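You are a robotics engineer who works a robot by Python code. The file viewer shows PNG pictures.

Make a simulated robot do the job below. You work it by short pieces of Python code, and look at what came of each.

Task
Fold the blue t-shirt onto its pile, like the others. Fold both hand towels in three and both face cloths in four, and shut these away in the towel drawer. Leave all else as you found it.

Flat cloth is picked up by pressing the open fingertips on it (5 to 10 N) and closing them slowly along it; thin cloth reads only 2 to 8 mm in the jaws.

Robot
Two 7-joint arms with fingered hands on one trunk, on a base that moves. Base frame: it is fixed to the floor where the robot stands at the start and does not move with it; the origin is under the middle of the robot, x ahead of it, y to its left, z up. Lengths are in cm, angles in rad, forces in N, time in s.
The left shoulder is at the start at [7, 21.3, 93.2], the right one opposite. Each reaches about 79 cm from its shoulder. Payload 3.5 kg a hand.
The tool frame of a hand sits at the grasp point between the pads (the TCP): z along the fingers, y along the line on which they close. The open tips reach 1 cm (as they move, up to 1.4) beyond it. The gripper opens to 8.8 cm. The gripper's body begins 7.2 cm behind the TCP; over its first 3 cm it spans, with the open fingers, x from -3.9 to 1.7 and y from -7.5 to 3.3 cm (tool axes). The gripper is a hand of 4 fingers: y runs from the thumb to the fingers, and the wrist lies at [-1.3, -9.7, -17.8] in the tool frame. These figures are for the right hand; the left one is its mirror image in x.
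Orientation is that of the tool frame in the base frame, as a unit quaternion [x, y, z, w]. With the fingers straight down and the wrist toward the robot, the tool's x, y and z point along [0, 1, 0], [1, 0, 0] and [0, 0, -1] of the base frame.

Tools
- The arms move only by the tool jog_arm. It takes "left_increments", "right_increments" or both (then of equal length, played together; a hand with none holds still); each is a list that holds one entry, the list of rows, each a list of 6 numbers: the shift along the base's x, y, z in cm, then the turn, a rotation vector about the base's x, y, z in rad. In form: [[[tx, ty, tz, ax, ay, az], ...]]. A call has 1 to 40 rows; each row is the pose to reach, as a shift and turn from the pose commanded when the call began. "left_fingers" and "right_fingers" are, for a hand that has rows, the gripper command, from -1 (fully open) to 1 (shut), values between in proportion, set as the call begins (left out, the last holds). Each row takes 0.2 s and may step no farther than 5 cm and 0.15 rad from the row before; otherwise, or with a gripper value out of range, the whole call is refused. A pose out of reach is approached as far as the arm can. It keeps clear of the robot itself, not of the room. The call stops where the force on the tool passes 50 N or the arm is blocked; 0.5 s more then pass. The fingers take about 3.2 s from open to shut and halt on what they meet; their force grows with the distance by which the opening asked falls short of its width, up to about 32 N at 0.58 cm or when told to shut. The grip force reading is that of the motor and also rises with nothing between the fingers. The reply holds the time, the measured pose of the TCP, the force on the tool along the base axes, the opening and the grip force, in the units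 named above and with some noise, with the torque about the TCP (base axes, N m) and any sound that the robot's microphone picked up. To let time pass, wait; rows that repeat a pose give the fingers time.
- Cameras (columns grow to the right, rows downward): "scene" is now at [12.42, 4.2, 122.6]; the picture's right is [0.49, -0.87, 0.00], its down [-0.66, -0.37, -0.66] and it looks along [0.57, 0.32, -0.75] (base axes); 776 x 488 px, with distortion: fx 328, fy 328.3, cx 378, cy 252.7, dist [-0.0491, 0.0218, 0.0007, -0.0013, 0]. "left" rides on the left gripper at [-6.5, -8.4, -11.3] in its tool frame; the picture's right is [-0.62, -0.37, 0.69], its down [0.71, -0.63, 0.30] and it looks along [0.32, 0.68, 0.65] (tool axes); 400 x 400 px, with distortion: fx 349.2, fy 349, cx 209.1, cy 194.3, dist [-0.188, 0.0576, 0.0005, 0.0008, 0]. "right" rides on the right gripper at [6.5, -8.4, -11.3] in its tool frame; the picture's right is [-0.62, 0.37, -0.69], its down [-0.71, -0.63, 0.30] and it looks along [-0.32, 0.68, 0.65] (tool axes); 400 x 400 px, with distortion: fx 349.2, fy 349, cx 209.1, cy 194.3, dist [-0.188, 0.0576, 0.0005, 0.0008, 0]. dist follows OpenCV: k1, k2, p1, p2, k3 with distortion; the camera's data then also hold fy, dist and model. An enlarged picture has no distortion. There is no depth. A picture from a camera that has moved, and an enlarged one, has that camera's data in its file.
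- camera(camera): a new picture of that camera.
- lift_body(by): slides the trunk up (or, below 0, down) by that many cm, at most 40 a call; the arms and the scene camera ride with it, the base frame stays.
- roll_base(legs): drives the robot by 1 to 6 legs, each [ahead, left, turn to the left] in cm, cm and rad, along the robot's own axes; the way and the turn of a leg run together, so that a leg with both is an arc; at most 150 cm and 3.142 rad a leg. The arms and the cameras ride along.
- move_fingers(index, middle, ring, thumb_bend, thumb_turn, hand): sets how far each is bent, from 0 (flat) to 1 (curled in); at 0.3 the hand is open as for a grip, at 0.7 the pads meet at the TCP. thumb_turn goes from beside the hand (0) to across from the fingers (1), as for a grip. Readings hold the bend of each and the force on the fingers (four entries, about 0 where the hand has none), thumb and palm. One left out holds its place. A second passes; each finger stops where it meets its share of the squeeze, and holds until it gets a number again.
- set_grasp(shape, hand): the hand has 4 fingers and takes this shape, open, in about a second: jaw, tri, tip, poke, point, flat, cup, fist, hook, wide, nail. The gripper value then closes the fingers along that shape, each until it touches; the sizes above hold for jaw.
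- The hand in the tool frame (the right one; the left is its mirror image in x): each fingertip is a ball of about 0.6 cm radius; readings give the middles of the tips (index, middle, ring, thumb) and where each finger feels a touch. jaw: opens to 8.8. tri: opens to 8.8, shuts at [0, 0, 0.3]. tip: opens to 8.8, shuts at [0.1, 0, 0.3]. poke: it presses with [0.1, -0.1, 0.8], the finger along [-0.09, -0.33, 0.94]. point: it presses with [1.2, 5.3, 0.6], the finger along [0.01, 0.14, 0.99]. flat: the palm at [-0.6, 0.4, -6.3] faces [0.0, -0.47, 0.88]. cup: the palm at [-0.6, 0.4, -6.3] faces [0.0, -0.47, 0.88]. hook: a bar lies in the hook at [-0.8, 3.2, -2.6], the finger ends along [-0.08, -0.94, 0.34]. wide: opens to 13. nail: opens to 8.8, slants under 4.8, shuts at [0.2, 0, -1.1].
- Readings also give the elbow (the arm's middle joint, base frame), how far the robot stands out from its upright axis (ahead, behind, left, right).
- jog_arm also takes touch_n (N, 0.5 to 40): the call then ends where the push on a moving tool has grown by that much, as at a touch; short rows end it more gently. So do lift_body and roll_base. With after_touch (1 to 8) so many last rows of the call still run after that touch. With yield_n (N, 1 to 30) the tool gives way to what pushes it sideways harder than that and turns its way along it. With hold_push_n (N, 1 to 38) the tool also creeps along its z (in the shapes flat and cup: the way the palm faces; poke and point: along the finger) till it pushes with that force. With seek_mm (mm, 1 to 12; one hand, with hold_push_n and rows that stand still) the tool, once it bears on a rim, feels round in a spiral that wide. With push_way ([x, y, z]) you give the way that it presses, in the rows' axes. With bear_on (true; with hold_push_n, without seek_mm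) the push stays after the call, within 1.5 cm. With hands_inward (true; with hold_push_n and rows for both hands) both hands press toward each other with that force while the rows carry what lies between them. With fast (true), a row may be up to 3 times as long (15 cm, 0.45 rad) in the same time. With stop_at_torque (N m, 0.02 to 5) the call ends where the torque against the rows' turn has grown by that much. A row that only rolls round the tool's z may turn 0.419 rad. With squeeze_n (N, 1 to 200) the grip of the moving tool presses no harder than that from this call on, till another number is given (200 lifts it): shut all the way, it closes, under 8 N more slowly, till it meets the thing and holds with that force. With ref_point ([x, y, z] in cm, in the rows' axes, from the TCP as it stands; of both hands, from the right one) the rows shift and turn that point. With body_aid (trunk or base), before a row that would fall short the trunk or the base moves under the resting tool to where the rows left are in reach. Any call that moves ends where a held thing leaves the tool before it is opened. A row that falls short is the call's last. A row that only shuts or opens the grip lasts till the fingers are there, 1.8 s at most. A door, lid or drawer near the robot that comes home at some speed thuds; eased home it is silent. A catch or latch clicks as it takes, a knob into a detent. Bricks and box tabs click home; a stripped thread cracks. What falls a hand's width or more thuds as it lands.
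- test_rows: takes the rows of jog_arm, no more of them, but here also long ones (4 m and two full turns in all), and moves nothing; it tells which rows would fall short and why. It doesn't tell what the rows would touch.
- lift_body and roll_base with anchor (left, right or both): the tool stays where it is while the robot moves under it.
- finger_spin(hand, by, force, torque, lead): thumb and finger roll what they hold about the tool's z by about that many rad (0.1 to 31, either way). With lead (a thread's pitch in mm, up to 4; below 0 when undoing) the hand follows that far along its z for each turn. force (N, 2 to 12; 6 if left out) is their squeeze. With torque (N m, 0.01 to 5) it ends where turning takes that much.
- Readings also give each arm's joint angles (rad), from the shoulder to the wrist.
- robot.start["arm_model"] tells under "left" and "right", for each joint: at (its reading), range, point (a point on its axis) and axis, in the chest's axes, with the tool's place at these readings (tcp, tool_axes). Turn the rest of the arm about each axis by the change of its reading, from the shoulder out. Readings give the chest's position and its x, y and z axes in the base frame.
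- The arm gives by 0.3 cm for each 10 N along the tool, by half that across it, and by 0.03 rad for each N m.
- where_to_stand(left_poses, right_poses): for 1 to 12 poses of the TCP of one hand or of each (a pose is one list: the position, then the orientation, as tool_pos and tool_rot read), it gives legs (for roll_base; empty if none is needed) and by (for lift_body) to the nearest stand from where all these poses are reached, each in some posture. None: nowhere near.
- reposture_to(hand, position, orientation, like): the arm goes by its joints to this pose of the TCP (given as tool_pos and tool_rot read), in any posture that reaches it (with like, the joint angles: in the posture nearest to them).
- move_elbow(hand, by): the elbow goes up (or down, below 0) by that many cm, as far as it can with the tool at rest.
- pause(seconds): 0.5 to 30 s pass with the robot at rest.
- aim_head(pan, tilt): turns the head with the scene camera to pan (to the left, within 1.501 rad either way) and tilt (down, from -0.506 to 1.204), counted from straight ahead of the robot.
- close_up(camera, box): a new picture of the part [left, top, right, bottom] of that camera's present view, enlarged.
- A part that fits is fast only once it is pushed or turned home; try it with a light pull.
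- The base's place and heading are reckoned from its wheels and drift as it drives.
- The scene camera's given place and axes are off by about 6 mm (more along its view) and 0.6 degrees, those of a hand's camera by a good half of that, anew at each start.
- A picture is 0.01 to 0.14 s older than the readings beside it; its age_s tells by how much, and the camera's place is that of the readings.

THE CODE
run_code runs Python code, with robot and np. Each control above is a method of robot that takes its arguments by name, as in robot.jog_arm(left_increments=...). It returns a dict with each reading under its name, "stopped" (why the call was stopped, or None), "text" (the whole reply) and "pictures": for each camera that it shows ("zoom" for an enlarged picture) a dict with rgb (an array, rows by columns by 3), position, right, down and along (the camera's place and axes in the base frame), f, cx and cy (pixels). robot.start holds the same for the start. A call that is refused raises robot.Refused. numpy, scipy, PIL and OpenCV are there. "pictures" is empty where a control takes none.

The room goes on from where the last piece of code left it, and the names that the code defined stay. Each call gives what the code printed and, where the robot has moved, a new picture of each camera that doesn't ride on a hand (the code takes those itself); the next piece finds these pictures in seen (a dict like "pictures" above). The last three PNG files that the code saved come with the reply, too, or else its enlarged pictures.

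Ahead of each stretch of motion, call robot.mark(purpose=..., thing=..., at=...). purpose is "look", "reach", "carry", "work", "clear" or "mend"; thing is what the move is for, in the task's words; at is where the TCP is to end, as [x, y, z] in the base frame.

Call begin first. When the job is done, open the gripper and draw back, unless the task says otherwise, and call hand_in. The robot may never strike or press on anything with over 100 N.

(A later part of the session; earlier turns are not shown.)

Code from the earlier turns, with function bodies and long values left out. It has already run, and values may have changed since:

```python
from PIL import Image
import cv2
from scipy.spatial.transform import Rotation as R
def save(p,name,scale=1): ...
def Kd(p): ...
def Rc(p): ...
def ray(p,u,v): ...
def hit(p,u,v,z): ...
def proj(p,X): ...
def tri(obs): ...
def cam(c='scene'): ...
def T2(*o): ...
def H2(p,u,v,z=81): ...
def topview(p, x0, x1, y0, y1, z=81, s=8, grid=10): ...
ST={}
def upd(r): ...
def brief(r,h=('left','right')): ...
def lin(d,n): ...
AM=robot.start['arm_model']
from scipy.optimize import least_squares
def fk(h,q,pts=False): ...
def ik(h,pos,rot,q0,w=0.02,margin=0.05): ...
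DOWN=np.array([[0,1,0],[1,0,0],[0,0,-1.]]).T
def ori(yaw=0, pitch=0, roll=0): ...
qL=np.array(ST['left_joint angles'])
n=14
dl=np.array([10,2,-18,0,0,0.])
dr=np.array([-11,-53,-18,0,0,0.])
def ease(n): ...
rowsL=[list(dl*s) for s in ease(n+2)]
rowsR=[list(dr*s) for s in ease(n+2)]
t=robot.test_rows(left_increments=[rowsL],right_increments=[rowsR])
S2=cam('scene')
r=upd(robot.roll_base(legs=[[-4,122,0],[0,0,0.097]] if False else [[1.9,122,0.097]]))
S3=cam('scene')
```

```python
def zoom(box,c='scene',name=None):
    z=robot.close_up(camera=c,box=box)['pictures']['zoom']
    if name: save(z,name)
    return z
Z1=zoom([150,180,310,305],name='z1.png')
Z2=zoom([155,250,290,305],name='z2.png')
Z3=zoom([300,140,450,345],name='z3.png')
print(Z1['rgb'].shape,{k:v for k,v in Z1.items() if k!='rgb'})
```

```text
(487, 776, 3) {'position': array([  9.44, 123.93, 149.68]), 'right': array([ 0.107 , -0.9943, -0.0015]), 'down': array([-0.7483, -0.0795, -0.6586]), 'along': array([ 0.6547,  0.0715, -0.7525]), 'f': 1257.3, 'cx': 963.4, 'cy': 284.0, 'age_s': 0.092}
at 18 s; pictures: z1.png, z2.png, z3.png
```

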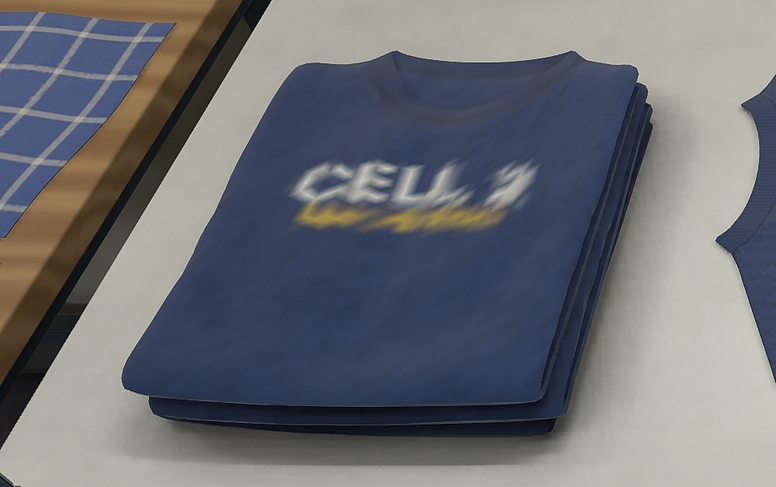

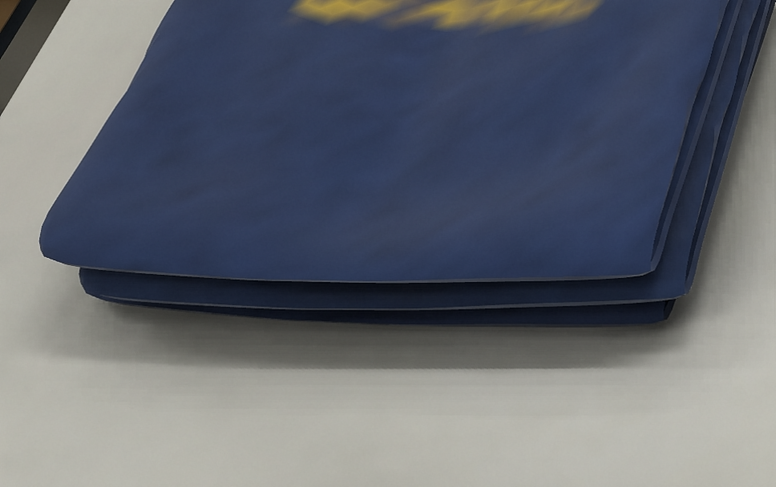

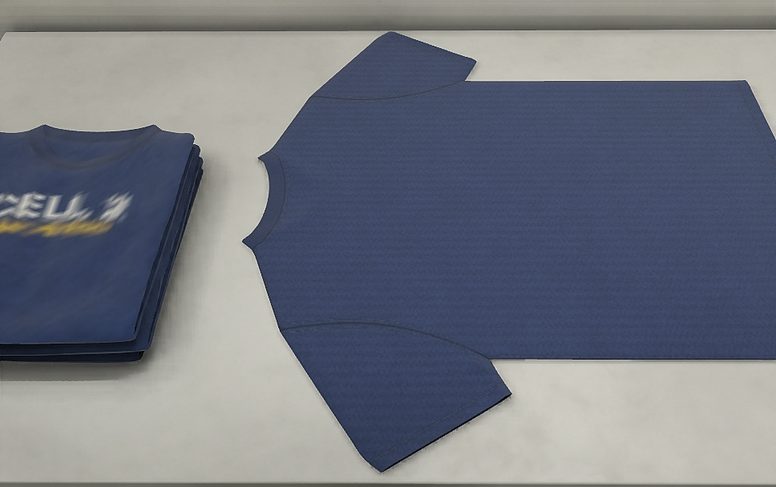

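```python
for n,(u,v) in dict(nl=(216,683),nmid=(776,686),nr=(1280,686),fl=(430,308),fr=(1357,309)).items(): print(n,H2(S3,u,v))
a=hit(S3,216/2,683/2,81);b=hit(S3,1280/2,686/2,81)
print(np.arctan2(b[0]-a[0],a[1]-b[1]))
a=hit(S3,430/2,308/2,81);b=hit(S3,1357/2,309/2,81)
print(np.arctan2(b[0]-a[0],a[1]-b[1]))
# table height by triangulation from both stands
print(tri([(S3,1357/2,309/2),(S2,495/1.5,216/1.5)]))
print(tri([(S3,1159/2,580/2),(S2,124/1.5,433/1.5)]))
print(tri([(S3,1050/2,350/2),(S2,224/1.5,265/1.5)]))
print(tri([(S3,1158/2,497/2),(S2,187/1.5,370/1.5)]))
```

```text
nl [ 35.8 189.1  81. ]
nmid [ 42.6 125.3  81. ]
nr [48.3 67.8 81. ]
fl [112.8 198.3  81. ]
fr [132.6  18.5  81. ]
0.10275154874799781
0.1099460423241676
(array([131.6119151 ,  19.20614849,  81.02827116]), [0.478690555748738, 0.4786905557487806])
(array([61.94591578, 77.38684439, 80.56608129]), [0.3455112081047856, 0.34551120810475555])
(array([110.62852224,  82.41363654,  80.93306291]), [0.4461805473482075, 0.4461805473482252])
(array([76.45666576, 73.51069084, 80.94964496]), [0.35126180382116756, 0.35126180382115857])
at 18 s; pictures: none, as the robot has not moved
```

```python
TF=dict(o=np.array([54.1,10.3,0.]),th=0.105)
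def Rt(): return R.from_euler('z',TF['th']).as_matrix()
def t2b(p): return TF['o']+Rt()@np.array(p,float)
def b2t(p): return Rt().T@(np.array(p,float)-TF['o'])
def pT(p):
    q=dict(p); q['position']=b2t(p['position'])
    for k in('right','down','along'): q[k]=Rt().T@np.array(p[k])
    return q
def HT(p,u,v,z=81,s=1): return np.round(hit(pT(p),u/s,v/s,z),1)
def top(p,x0,x1,y0,y1,name='top.png',**k): 
    im=topview(pT(p),x0,x1,y0,y1,**k); Image.fromarray(im).save(name); return im
top(S3,-5,85,0,185,s=8,z=81.3)
for n,(u,v) in dict(hem_n=(1159,580),hem_f=(1050,350),pit_n=(838,582),pit_f=(816,347),cuffn1=(854,613),cuffn2=(747,677),cufff1=(824,331),cufff2=(753,307),sh_n=(660,556),sh_f=(685,361),neck_n=(628,483),neck_f=(642,411),neck_m=(649,445)).items(): print(n,HT(S3,u,v,81.4,2))
for z in (84,86,88):
  print(z,[HT(Z1,u,v,z)[:2] for u,v in[(122,385),(541,402),(637,68),(298,65),(396,51),(574,51)]])
print('bottom',HT(Z1,553,435,81),HT(Z1,652,128,81.5),HT(Z1,160,416,81.5))
print(b2t(ST['chest position']))
```

```text
hem_n [14.7 66.3 81.4]
hem_f [63.9 65.9 81.4]
pit_n [ 14.5 107.6  81.4]
pit_f [ 64.3 107.4  81.4]
cuffn1 [ 10.  106.   81.4]
cuffn2 [  1.5 118.9  81.4]
cufff1 [ 69.2 105.7  81.4]
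cufff2 [ 77.1 118.6  81.4]
sh_n [ 18.5 130.3  81.4]
sh_f [ 60.2 130.2  81.4]
neck_n [ 31.5 136.2  81.4]
neck_f [ 47.1 136.   81.4]
neck_m [ 39.3 134.1  81.4]
84 [array([ 16.2, 172.5]), array([ 14.9, 145. ]), array([ 48.4, 144.6]), array([ 48.8, 172.5]), array([ 50.6, 165. ]), array([ 50.6, 150.2])]
86 [array([ 14.7, 170.9]), array([ 13.4, 144.2]), array([ 46. , 143.8]), array([ 46.3, 170.9]), array([ 48.1, 163.6]), array([ 48.1, 149.3])]
88 [array([ 13.2, 169.2]), array([ 12. , 143.3]), array([ 43.5, 143. ]), array([ 43.8, 169.2]), array([ 45.6, 162.1]), array([ 45.6, 148.3])]
bottom [ 14.4 144.9  81. ] [ 43.9 143.1  81.5] [ 15.5 171.   81.5]
[-45.78458376 117.71687088 120.23      ]
at 18 s; pictures: top.png
```

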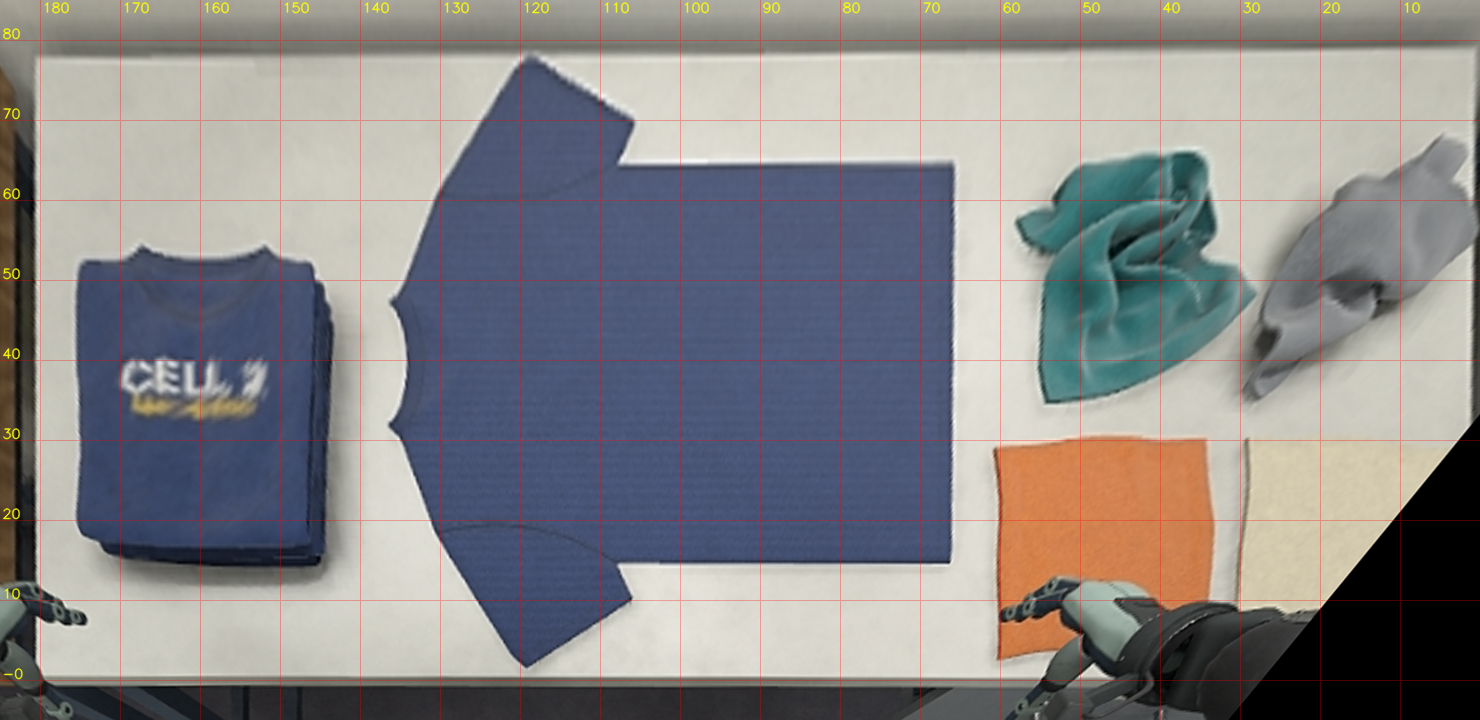

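```python
def poseT(p,rot):
    return list(np.round(t2b(p),2))+list(np.round(R.from_matrix(Rt()@rot).as_quat(),4))
for u in (30,40,45,50,55,60,65,70,75):
    try:
        w=robot.where_to_stand(left_poses=[poseT([u,117,82],ori())],right_poses=[poseT([u-10,69,82],ori())])
        print(u,{k:v for k,v in w.items() if k in('legs','by','text')})
    except Exception as e: print(u,'ERR',e)
```

```text
30 {'text': 'legs: [[15.0, -7.5, 0.0]]\nby: -10.0', 'legs': [[15.0, -7.5, 0.0]], 'by': -10.0}
40 {'text': 'legs: [[30.0, -7.5, 0.0]]\nby: 0.0', 'legs': [[30.0, -7.5, 0.0]], 'by': 0.0}
45 {'text': 'legs: [[30.0, -7.5, 0.0]]\nby: -10.0', 'legs': [[30.0, -7.5, 0.0]], 'by': -10.0}
50 {'text': 'legs: [[37.5, -15.0, 0.0]]\nby: 0.0', 'legs': [[37.5, -15.0, 0.0]], 'by': 0.0}
55 {'text': 'legs: [[45.0, -7.5, 0.0]]\nby: 0.0', 'legs': [[45.0, -7.5, 0.0]], 'by': 0.0}
60 {'text': 'legs: [[45.0, -7.5, 0.0]]\nby: -10.0', 'legs': [[45.0, -7.5, 0.0]], 'by': -10.0}
65 {'text': 'legs: [[45.0, -22.5, 0.0], [0.0, 0.0, -0.262]]\nby: -10.0', 'legs': [[45.0, -22.5, 0.0], [0.0, 0.0, -0.262]], 'by': -10.0}
70 {'text': 'legs: [[45.0, -22.5, 0.0], [0.0, 0.0, -0.262]]\nby: -20.0', 'legs': [[45.0, -22.5, 0.0], [0.0, 0.0, -0.262]], 'by': -20.0}
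75 {'text': 'legs: [[45.0, -22.5, 0.0], [0.0, 0.0, -0.262]]\nby: -20.0', 'legs': [[45.0, -22.5, 0.0], [0.0, 0.0, -0.262]], 'by': -20.0}
at 18 s; pictures: scene
```

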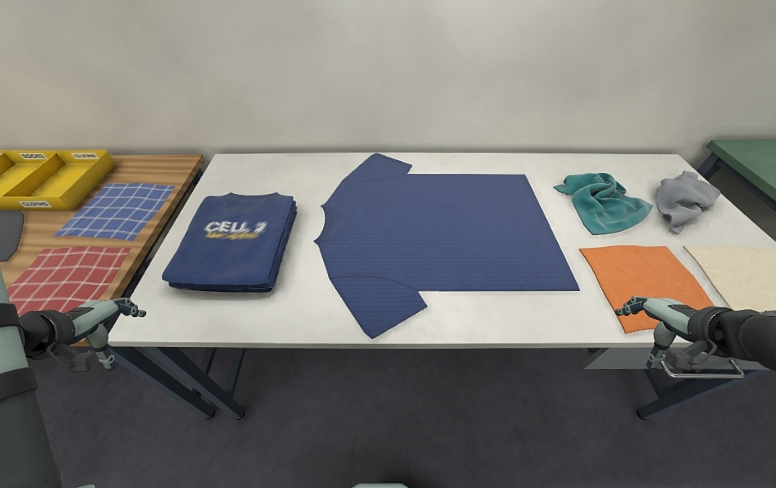

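```python
for u,v in ((85,117),(100,117),(120,117),(20,20),(60,20),(50,40),(40,40)):
    try:
        w=robot.where_to_stand(left_poses=[poseT([u,v,82],ori())])
        print(u,v,{k:v for k,v in w.items() if k in('legs','by')},w['text'])
    except Exception as e: print(u,'ERR',e)
robot.mark(purpose='look',thing='room between trunk and table',at=ST['left_tool_pos'])
r=upd(robot.aim_head(pan=0.0,tilt=1.2))
S4=cam(); save(S4,'s4.png',2); print(b2t(S4['position']))
```

```text
85 117 {'legs': None, 'by': None} legs: None
by: None
100 117 {'legs': None, 'by': None} legs: None
by: None
120 117 {'legs': None, 'by': None} legs: None
by: None
20 20 {'legs': [[30.0, -82.5, 0.0]], 'by': 0.0} legs: [[30.0, -82.5, 0.0]]
by: 0.0
60 20 {'legs': [[37.5, -75.0, 0.0], [0.0, 0.0, -1.047]], 'by': -10.0} legs: [[37.5, -75.0, 0.0], [0.0, 0.0, -1.047]]
by: -10.0
50 40 {'legs': [[45.0, -67.5, 0.0]], 'by': -10.0} legs: [[45.0, -67.5, 0.0]]
by: -10.0
40 40 {'legs': [[45.0, -60.0, 0.0]], 'by': -10.0} legs: [[45.0, -60.0, 0.0]]
by: -10.0
[-34.91410319 117.81812423 147.21      ]
at 19 s; pictures: scene, s4.png
```

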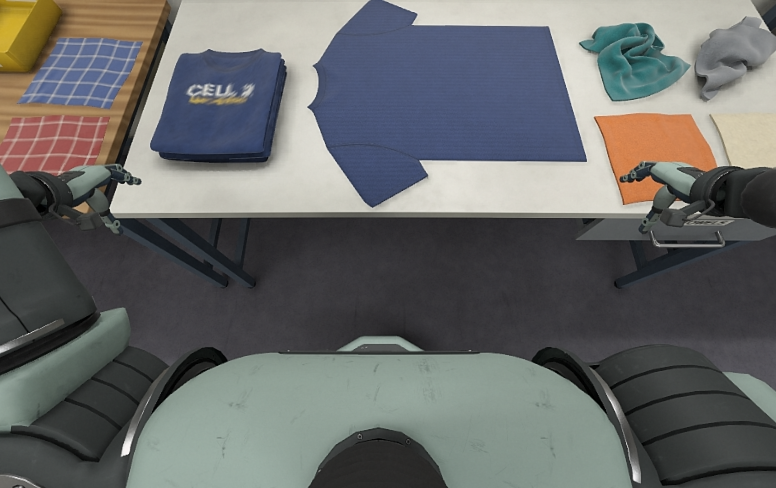

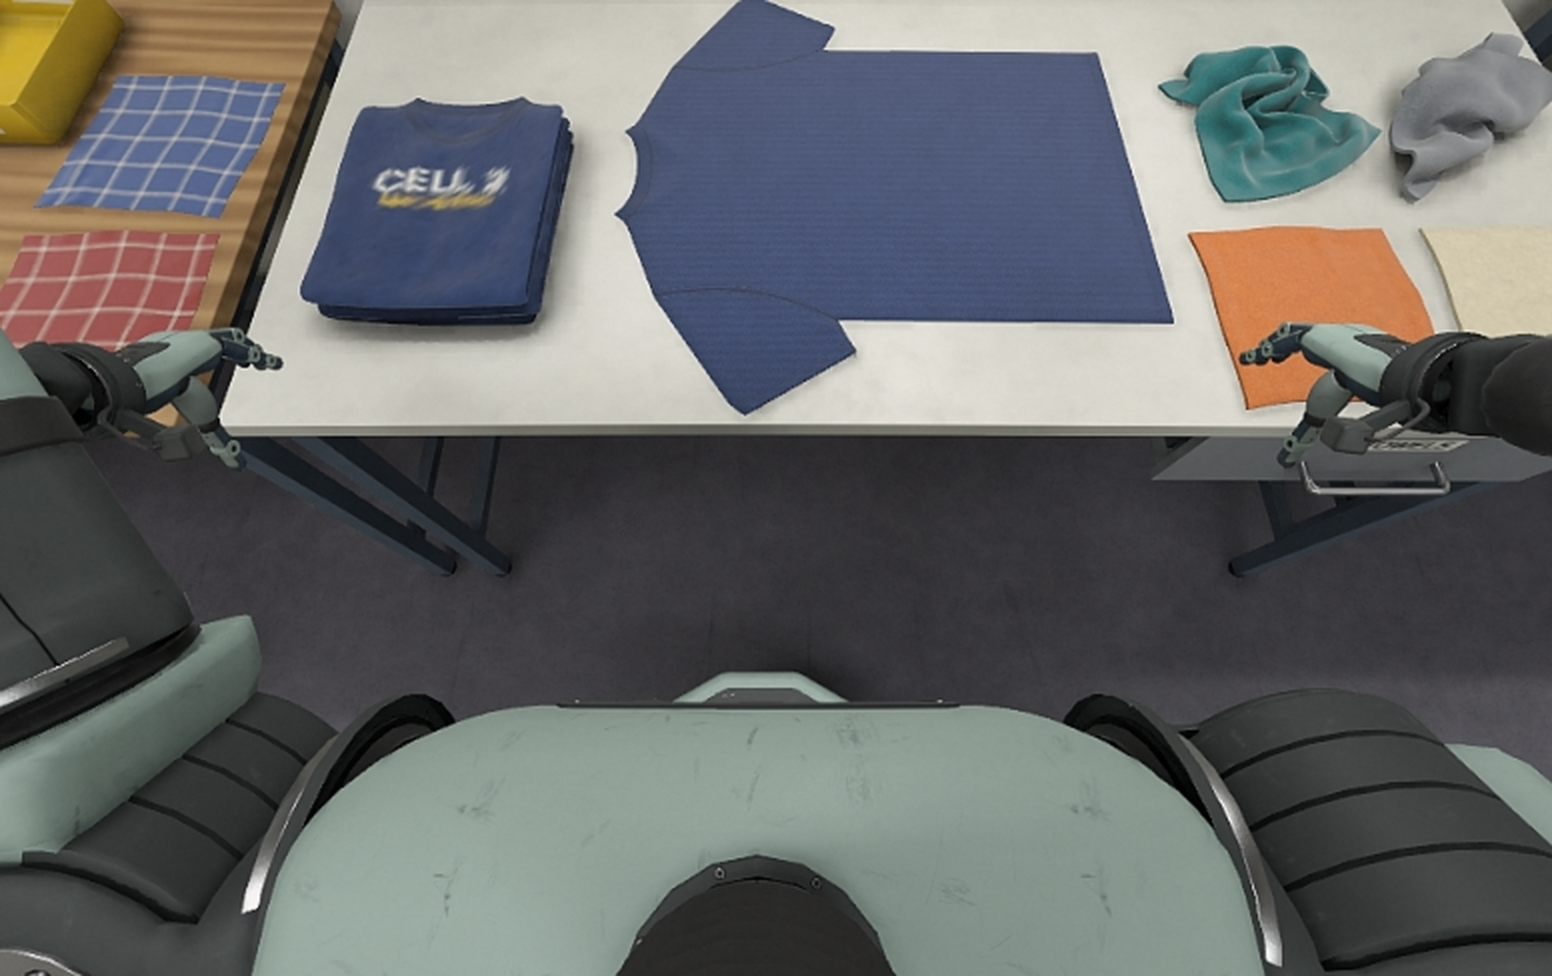

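```python
from scipy.spatial.transform import Slerp
from scipy.interpolate import PchipInterpolator
def cur(h):
    return b2t(ST[h+'_tool_pos']), Rt().T@R.from_quat(ST[h+'_tool_rot']).as_matrix()
def baseT():
    x,y,hd=ST['robot x, y, heading']; p=b2t([x,y,0]); return np.array([p[0],p[1],hd-TF['th']])
def gv(w): return float(np.clip(1-2*w/8.8,-1,1))
def sample(paths,step=3.0,astep=0.11,nmin=2,easing=True,n=None):
    # paths: {hand:[(pos,rot),...]} same count of waypoints, first = start
    m=len(next(iter(paths.values())))
    seg=np.zeros(m-1)
    for h,W in paths.items():
        for i in range(m-1):
            d=np.linalg.norm(np.array(W[i+1][0])-np.array(W[i][0]))/step
            a=R.from_matrix(W[i+1][1]@W[i][1].T).magnitude()/astep
            seg[i]=max(seg[i],d,a,0.05)
    T=np.r_[0,np.cumsum(seg)]
    if n is None: n=max(nmin,int(np.ceil(T[-1]*(1.2 if easing else 1.0))))
    s=np.arange(1,n+1)/n
    if easing: s=0.55*s+0.45*(s*s*(3-2*s))
    s=np.clip(s*T[-1],0,T[-1]); out={}
    for h,W in paths.items():
        P=np.array([w[0] for w in W],float)
        pos=PchipInterpolator(T,P)(s) if m>2 else P[0]+np.outer(s/T[-1],P[1]-P[0])
        rot=Slerp(T,R.from_matrix([w[1] for w in W]))(s).as_matrix()
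        out[h]=list(zip(pos,rot))
    return out
def torows(h,poses,start=None):
    p0,r0=start if start is not None else cur(h); M=Rt()
    return [[float(x) for x in np.r_[M@(np.array(p)-p0),M@R.from_matrix(r@r0.T).as_rotvec()]] for p,r in poses]
def full(h,W):
    out=[cur(h)]
    for w in W:
        if isinstance(w,tuple): out.append((np.array(w[0],float),w[1]))
        else: out.append((np.array(w,float),out[-1][1]))
    return out
def move(L=None,Rr=None,gl=None,gr=None,step=3.0,astep=0.11,hold=0,test=False,quiet=False,n=None,easing=True,**kw):
    paths={h:full(h,W) for h,W in(('left',L),('right',Rr)) if W is not None}
    S=sample(paths,step,astep,n=n,easing=easing)
    N=len(next(iter(S.values())))
    if N+hold>40 and N+hold<=48: S=sample(paths,step,astep,n=40-hold,easing=easing)
    args={}
    for h in S:
        rows=torows(h,S[h]); rows+= [rows[-1]]*hold; args[h+'_increments']=[rows]
    if test:
        t=robot.test_rows(**args); print(len(rows),'rows:',[l for l in t['text'].split('\n') if 'fingertips' not in l]); return t
    if gl is not None: args['left_fingers']=gl
    if gr is not None: args['right_fingers']=gr
    r=upd(robot.jog_arm(**args,**kw))
    if not quiet: rep(list(S))
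    return r
def ypr(rot):
    e=R.from_matrix(rot@DOWN.T).as_euler('ZYX'); return np.round([e[0],-e[1],e[2]],2)
def rep(hs=('left','right')):
    r=ST; print('t',r['clock'],'stopped:',r['stopped'],'baseT',baseT().round(2),'chest z',r['chest position'][2])
    for h in hs:
        p,ro=cur(h); print('  ',h,p.round(1),'ypr',ypr(ro),'F',r[h+'_force'],'gap',r[h+'_finger_gap'],'grip',r[h+'_grip_force'],'ff',r[h+'_finger forces'],'q',np.round(r[h+'_joint angles'],2).tolist())
    for line in r['text'].split('\n'):
        if line.split(':')[0] not in robot.start and 'joints allow' not in line: print('  >>',line[:400])
def vtest(stand,L=None,Rr=None,dz=0):
    # test waypoints as if the robot stood at stand=(u,v,heading) with the trunk moved by dz
    b=baseT(); Q=R.from_euler('z',b[2]-stand[2]).as_matrix(); args={}
    for h,W in(('left',L),('right',Rr)):
        if W is None: continue
        P=[(Q@(np.array(p)-[stand[0],stand[1],dz])+[b[0],b[1],0],Q@ro) for p,ro in W]
        args[h+'_increments']=[torows(h,P)]
    t=robot.test_rows(**args); return [l[:230] for l in t['text'].split('\n') if 'fingertips' not in l]
def foldpath(a,b,h,o0,o1,n=6,z1=None):
    a=np.array(a,float);b=np.array(b,float); out=[]
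    sl=Slerp([0,1],R.from_matrix([o0,o1]))
    for i in range(1,n+1):
        ph=np.pi*i/n; s=(1-np.cos(ph))/2
        p=a+(b-a)*s; p[2]+=h*np.sin(ph); out.append((p,sl(s).as_matrix()))
    return out
rep()
for st in ((-28,88,0),(-25,88,0),(-30,88,0),(-25,85,0)):
  for dz in(0,-6):
    Lw=[([5,118,88],ori()),([5,118,82.3],ori())]+foldpath([5,118,82.3],[46,118,84],17,ori(),ori(0,0.2))
    Rw=[([17,69.5,88],ori()),([17,69.5,82.3],ori())]+foldpath([17,69.5,82.3],[34,69.5,84],7,ori(),ori(0,0))
    print(st,dz,vtest(st,Lw,Rw,dz))
```

```text
t 19.3 stopped: None baseT [-45.94 117.63   0.  ] chest z 120.24
   left [ -6.5 162.5  97.3] ypr [-0.    0.01  0.01] F [-0.2, -0.1, 0.1] gap 8.77 grip 0.0 ff [0.0, 0.1, 0.0, 0.0, 0.0, 0.0] q [2.26, 0.25, -1.07, 2.08, -1.1, 0.21, -0.71]
   right [-6.6 73.6 97.6] ypr [ 0.01 -0.01 -0.  ] F [0.0, 0.1, 0.2] gap 8.77 grip 0.0 ff [0.0, 0.0, 0.0, 0.0, 0.0, 0.0] q [2.53, 1.86, 0.91, 2.06, 1.29, 0.25, -1.38]
(-28, 88, 0) 0 ['every row is in reach']
(-28, 88, 0) -6 ['left hand would fall short: row 1, 2, 3, 4 (row 1: joint 4 at its end (1 is at the shoulder); short by 4.2 cm and 0.0 rad; another posture of the arm reaches the last pose; with body_aid the robot looks for a place from which the ']
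(-25, 88, 0) 0 ['left hand would fall short: row 1, 3, 4 (row 1: joint 4 at its end (1 is at the shoulder); short by 4.5 cm and 0.0 rad; another posture of the arm reaches the last pose; with body_aid the robot looks for a place from which the row']
(-25, 88, 0) -6 ['left hand would fall short: row 1, 2, 3, 4 (row 1: joint 4 at its end (1 is at the shoulder); short by 6.6 cm and 0.0 rad; another posture of the arm reaches the last pose; with body_aid the robot looks for a place from which the ']
(-30, 88, 0) 0 ['left hand would fall short: row 8 (row 8: the arm is stretched; short by 2.1 cm and 0.0 rad; the last pose is in reach with the trunk moved by -5.0 cm; with body_aid the robot looks for a place from which the rows are in reach)']
(-30, 88, 0) -6 ['left hand would fall short: row 1 (row 1: joint 4 at its end (1 is at the shoulder); short by 2.3 cm and 0.0 rad; another posture of the arm reaches the last pose; with body_aid the robot looks for a place from which the rows are ']
(-25, 85, 0) 0 ['left hand would fall short: row 1, 3 (row 1: joint 4, 5 at its end (1 is at the shoulder); short by 0.7 cm and 0.0 rad; another posture of the arm reaches the last pose; with body_aid the robot looks for a place from which the row']
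(-25, 85, 0) -6 ['left hand would fall short: row 1, 2, 3, 4 (row 1: joint 4 at its end (1 is at the shoulder); short by 4.3 cm and 0.0 rad; another posture of the arm reaches the last pose; with body_aid the robot looks for a place from which the ']
at 19 s; pictures: scene
```

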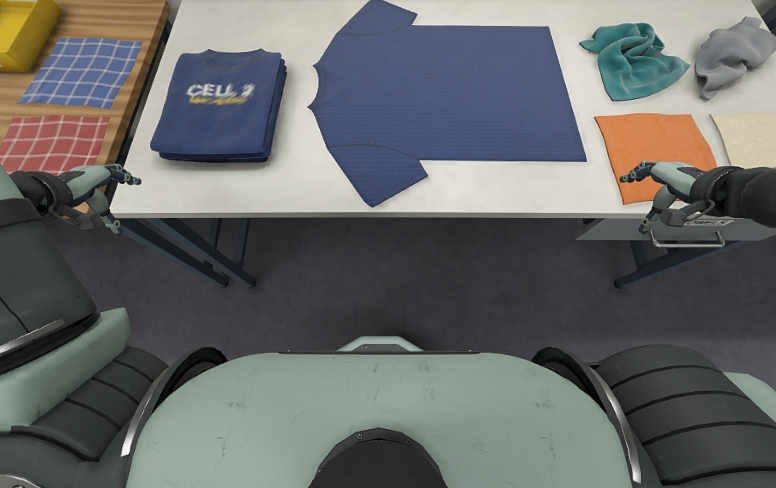

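```python
def drive(u,v,hd=0.0,**kw):
    b=baseT(); d=np.array([u-b[0],v-b[1]]); dth=hd-b[2]
    # arc: way and turn run together
    m=b[2]+dth/2; c,s=np.cos(m),np.sin(m)
    loc=np.array([c*d[0]+s*d[1],-s*d[0]+c*d[1]])
    if abs(dth)>1e-3: loc*= (dth/2)/np.sin(dth/2)
    r=upd(robot.roll_base(legs=[[float(loc[0]),float(loc[1]),float(dth)]],**kw)); rep(); return r
robot.mark(purpose='reach',thing='blue t-shirt',at=list(t2b([5,118,84])))
drive(-28,88,0)
S5=cam(); top(S5,-10,85,30,175,s=10,z=81.3)
```

```text
t 22.0 stopped: None baseT [-2.784e+01  8.827e+01  1.000e-02] chest z 120.24
   left [ 11.4 133.   97.3] ypr [-0.    0.01  0.01] F [-0.2, 0.1, -0.1] gap 8.77 grip 0.1 ff [0.1, 0.0, 0.0, 0.0, 0.0, 0.0] q [2.26, 0.25, -1.07, 2.08, -1.1, 0.21, -0.71]
   right [11.7 44.2 97.5] ypr [ 0.01 -0.01 -0.  ] F [-0.2, -0.2, 0.0] gap 8.77 grip 0.0 ff [0.0, 0.0, 0.1, 0.1, 0.0, 0.0] q [2.53, 1.86, 0.91, 2.06, 1.29, 0.25, -1.38]
at 22 s; pictures: scene, top.png
```

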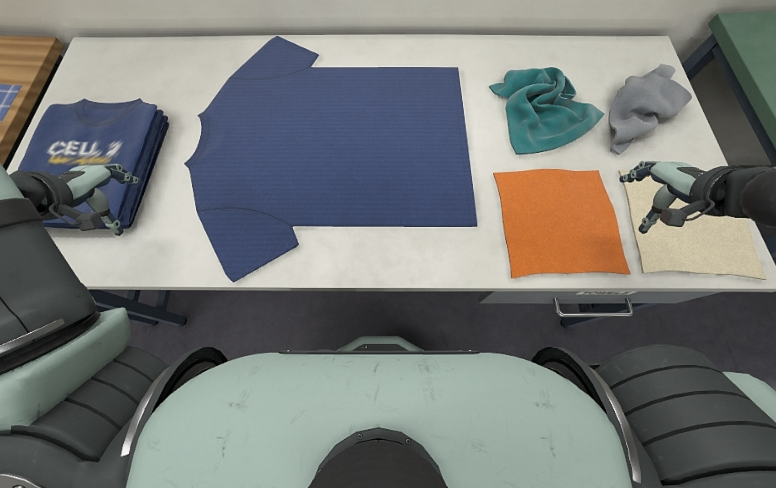

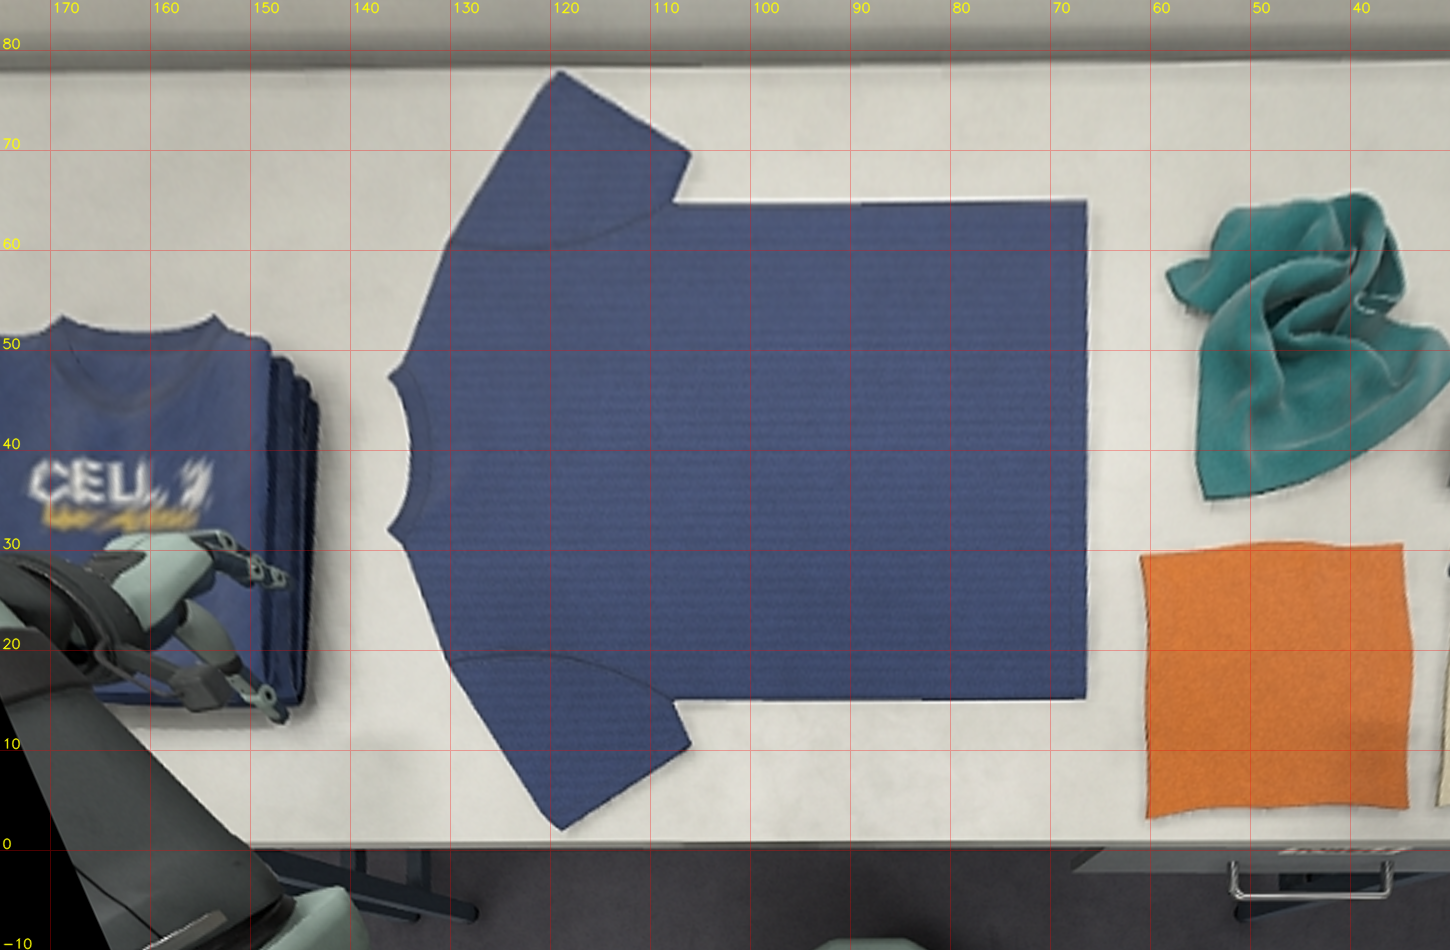

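```python
np.set_printoptions(suppress=True,precision=2,linewidth=160)
Lw=[([8,124,93],ori()),([6.1,118.3,85.5],ori())]
Rw=[([17,64,93],ori()),([18.7,69.3,85.5],ori())]
move(Lw,Rw,test=True)
r=move(Lw,Rw,gl=gv(4.4),gr=gv(4.4))
print(r['left_fingertips'],r['right_fingertips'])
def tipsT(h):
    p,ro=cur(h); return np.array([p+ro@np.array(t) for t in ST[h+'_fingertips']])
def zoomat(X,half=40,c='scene',name=None,marks=None,base=None):
    P=pT(base if base is not None else cam(c)); u,v=proj(P,X)[0]
    W,H=(776,488) if c=='scene' else (400,400)
    hw=half*W/H
    box=[int(max(0,u-hw)),int(max(0,v-half)),int(min(W,u+hw)),int(min(H,v+half))]
    z=robot.close_up(camera=c,box=box)['pictures']['zoom']
    if name:
        im=np.ascontiguousarray(z['rgb']).copy()
        if marks is not None:
            for m in proj(pT(z),marks): cv2.drawMarker(im,(int(m[0]),int(m[1])),(255,0,0),cv2.MARKER_CROSS,9,1)
        Image.fromarray(im).save(name)
    return z
ZL=zoomat(cur('left')[0],45,name='zl.png',marks=tipsT('left'))
ZR=zoomat(cur('right')[0],45,name='zr.png',marks=tipsT('right'))
def hands(name='h.png',s=2):
    a=cam('left');b=cam('right')
    im=np.hstack([a['rgb'],b['rgb']]); Image.fromarray(im).resize((int(800*s),int(400*s)),Image.LANCZOS).save(name); return a,b
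HL,HR=hands()
```

```text
13 rows: ['every row is in reach']
t 25.1 stopped: None baseT [-27.83  88.27   0.01] chest z 120.19
   left [  6.1 118.5  85.5] ypr [ 0.01 -0.    0.  ] F [-0.2, -0.1, 0.0] gap 4.3 grip 0.1 ff [0.0, 0.1, 0.0, 0.1, 0.0, 0.0] q [1.92, 0.25, -0.6, 2.41, -1.12, 0.84, -1.04]
   right [18.6 69.4 85.6] ypr [ 0. -0. -0.] F [0.2, -0.2, 0.3] gap 4.3 grip 0.0 ff [0.2, 0.0, 0.1, 0.1, 0.1, 0.1] q [1.84, 0.69, 0.75, 2.09, 0.67, 0.73, -0.39]
[[-0.46, 2.75, 0.34], [0.91, 2.81, 0.32], [2.34, 2.93, -0.01], [0.07, -2.75, 0.3]] [[0.5, 2.65, 0.33], [-0.88, 2.78, 0.25], [-2.25, 2.91, 0.04], [0.08, -2.78, 0.25]]
at 25 s; pictures: scene, zl.png, zr.png, h.png
```

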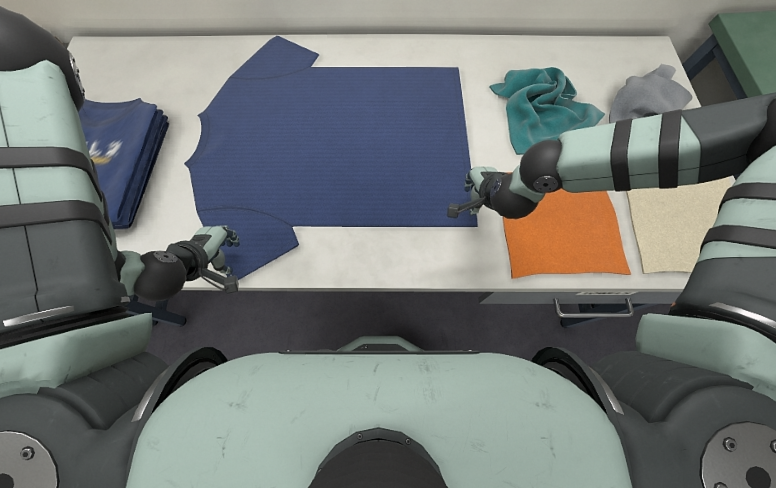

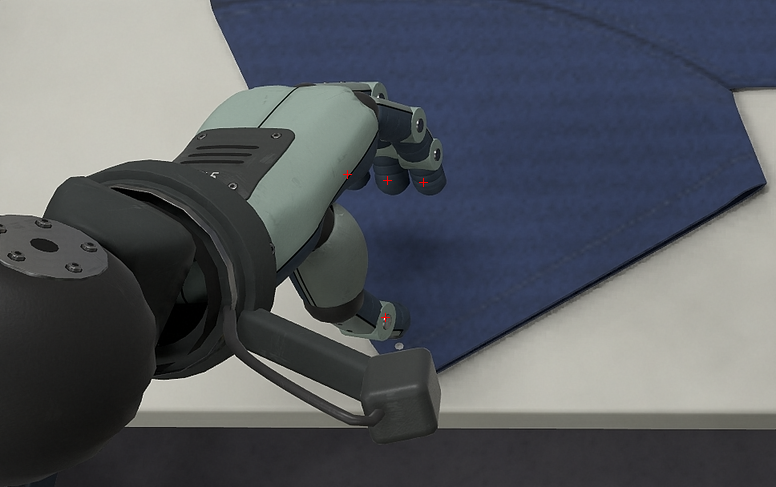

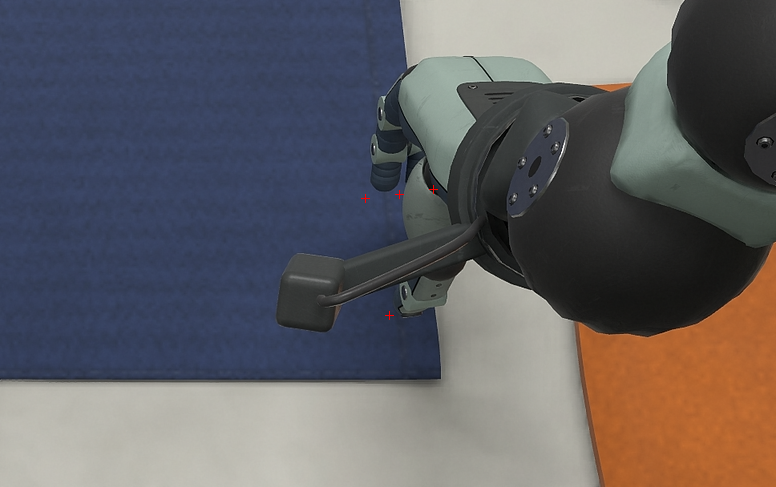

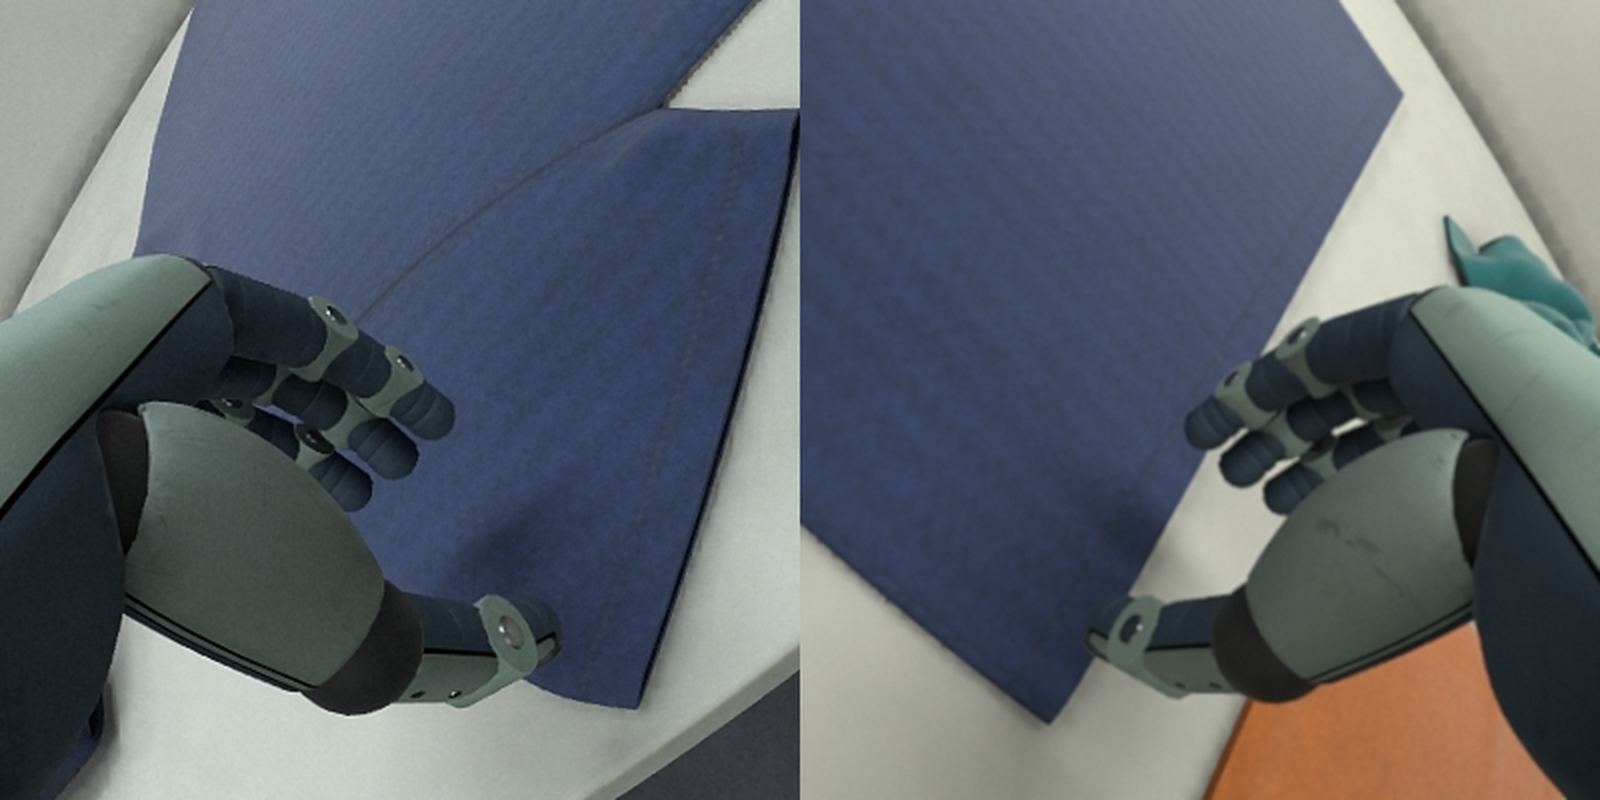

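```python
print('sleeve tip',HT(HL,638,708,81.3,2),'cuff low',HT(HL,798,112,81.3,2),'pit',HT(HL,664,106,81.3,2))
print('hem',HT(HR,1049-800,722,81.3,2),'far hem',HT(HR,1403-800,95,81.3,2))
print(proj(pT(HL),tipsT('left'))*2, proj(pT(HR),tipsT('right'))*2+[800,0])
print(tri([(pT(HR),(1049-800)/2,722/2),(pT(ZR),441,379)]))
print(tri([(pT(HL),664/2,106/2),(pT(ZL),733,90)]))
```

```text
sleeve tip [  1.5 118.9  81.3] cuff low [ 10.  106.1  81.3] pit [ 13.9 107.8  81.3]
hem [14.5 67.5 81.3] far hem [60.2 67.5 81.3]
[[425.69 422.4 ]
 [390.55 458.25]
 [346.45 489.27]
 [510.88 622.72]] [[1208.29  422.65]
 [1246.6   456.54]
 [1286.2   487.02]
 [1120.68  617.78]]
(array([15.27, 66.24, 79.73]), [0.5229796717436201, 0.5229796717436179])
(array([ 14.93, 107.67,  80.5 ]), [0.17763234531134417, 0.1776323453113227])
at 25 s; pictures: none, as the robot has not moved
```

```python
r=move([([6.0,118.6,83.0],ori())],[([18.5,69.8,83.0],ori())],n=3,hold=9,hold_push_n=7)
HL,HR=hands()
```

```text
t 27.7 stopped: None baseT [-27.83  88.27   0.01] chest z 120.21
   left [  6.  118.5  81.2] ypr [-0.    0.01  0.  ] F [0.5, 0.7, 7.1] gap 4.34 grip 0.0 ff [0.0, 0.1, 0.0, 0.0, 0.0, 0.1] q [1.77, 0.3, -0.5, 2.28, -1.11, 0.91, -1.04]
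   right [18.5 69.9 81. ] ypr [-0.01  0.01  0.01] F [-0.9, -1.0, 8.0] gap 4.38 grip 0.0 ff [0.1, 0.0, 0.0, 0.0, 0.0, 0.0] q [1.7, 0.64, 0.7, 2.0, 0.51, 0.8, -0.48]
  >> left_mean force: [-0.13, 0.3, 2.87]
  >> right_mean force: [-0.13, -0.37, 3.53]
at 28 s; pictures: scene, h.png
```

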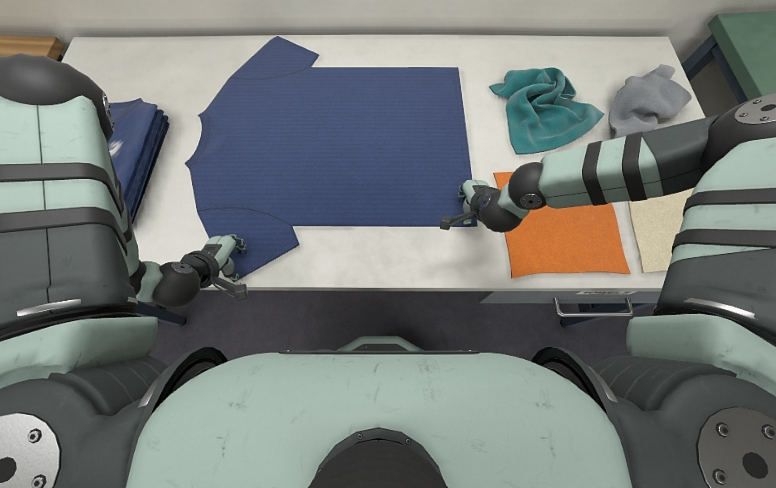

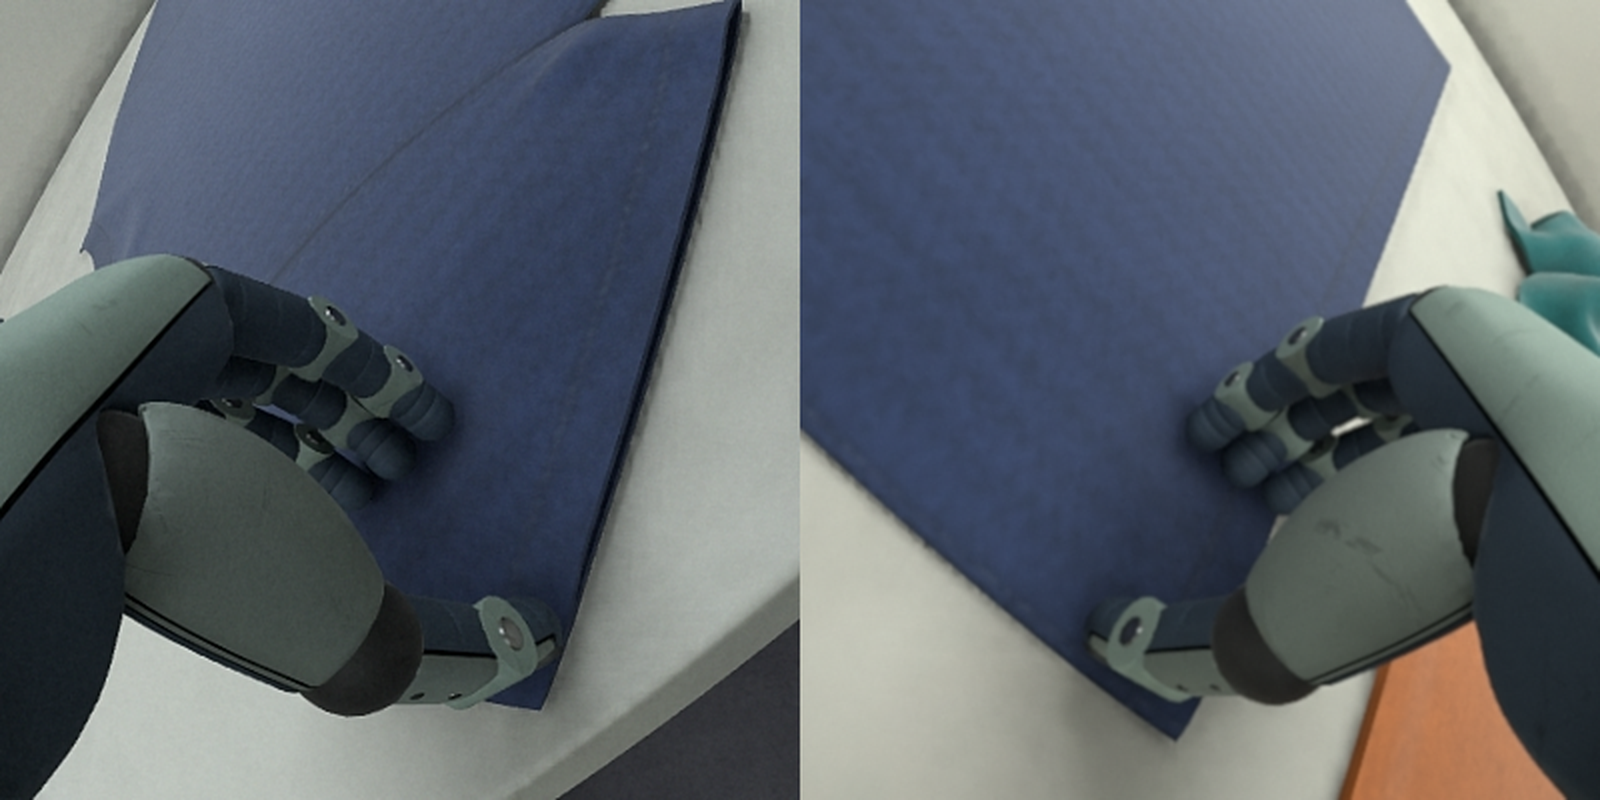

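```python
ZT=80.0
def pinch(hs,shift,push=7,n=8,hold=4,**kw):
    # shift: {hand: (du,dv)} made while the fingers close
    args={}
    for h in hs:
        d=Rt()@np.array([*shift[h],0.])
        rows=[[*map(float,d*min(1,(i+1)/n)),0,0,0] for i in range(n+hold)]
        args[h+'_increments']=[rows]; args[h+'_fingers']=1
    r=upd(robot.jog_arm(**args,hold_push_n=push,**kw)); rep(hs); return r
robot.mark(purpose='work',thing='blue t-shirt',at=list(t2b([8,118.6,81.2])))
r=pinch(('left','right'),dict(left=(2,0),right=(2,0)))
HL,HR=hands()
```

```text
t 30.7 stopped: None baseT [-27.83  88.27   0.01] chest z 120.2
   left [  7.9 118.6  81.3] ypr [-0.  0. -0.] F [-1.4, -0.1, 7.0] gap 0.0 grip 32.0 ff [0.0, 0.0, 0.1, 0.0, 0.0, 0.0] q [1.81, 0.22, -0.5, 2.24, -0.97, 0.89, -0.83]
   right [20.6 69.9 81.1] ypr [-0.01  0.    0.01] F [-0.7, 0.8, 6.8] gap 0.0 grip 32.2 ff [0.0, 0.0, 0.0, 0.0, 0.0, 0.0] q [1.71, 0.62, 0.71, 1.92, 0.5, 0.73, -0.49]
  >> left_mean force: [-0.81, -0.2, 7.71]
  >> right_mean force: [-0.04, 0.21, 7.06]
at 31 s; pictures: scene, h.png
```

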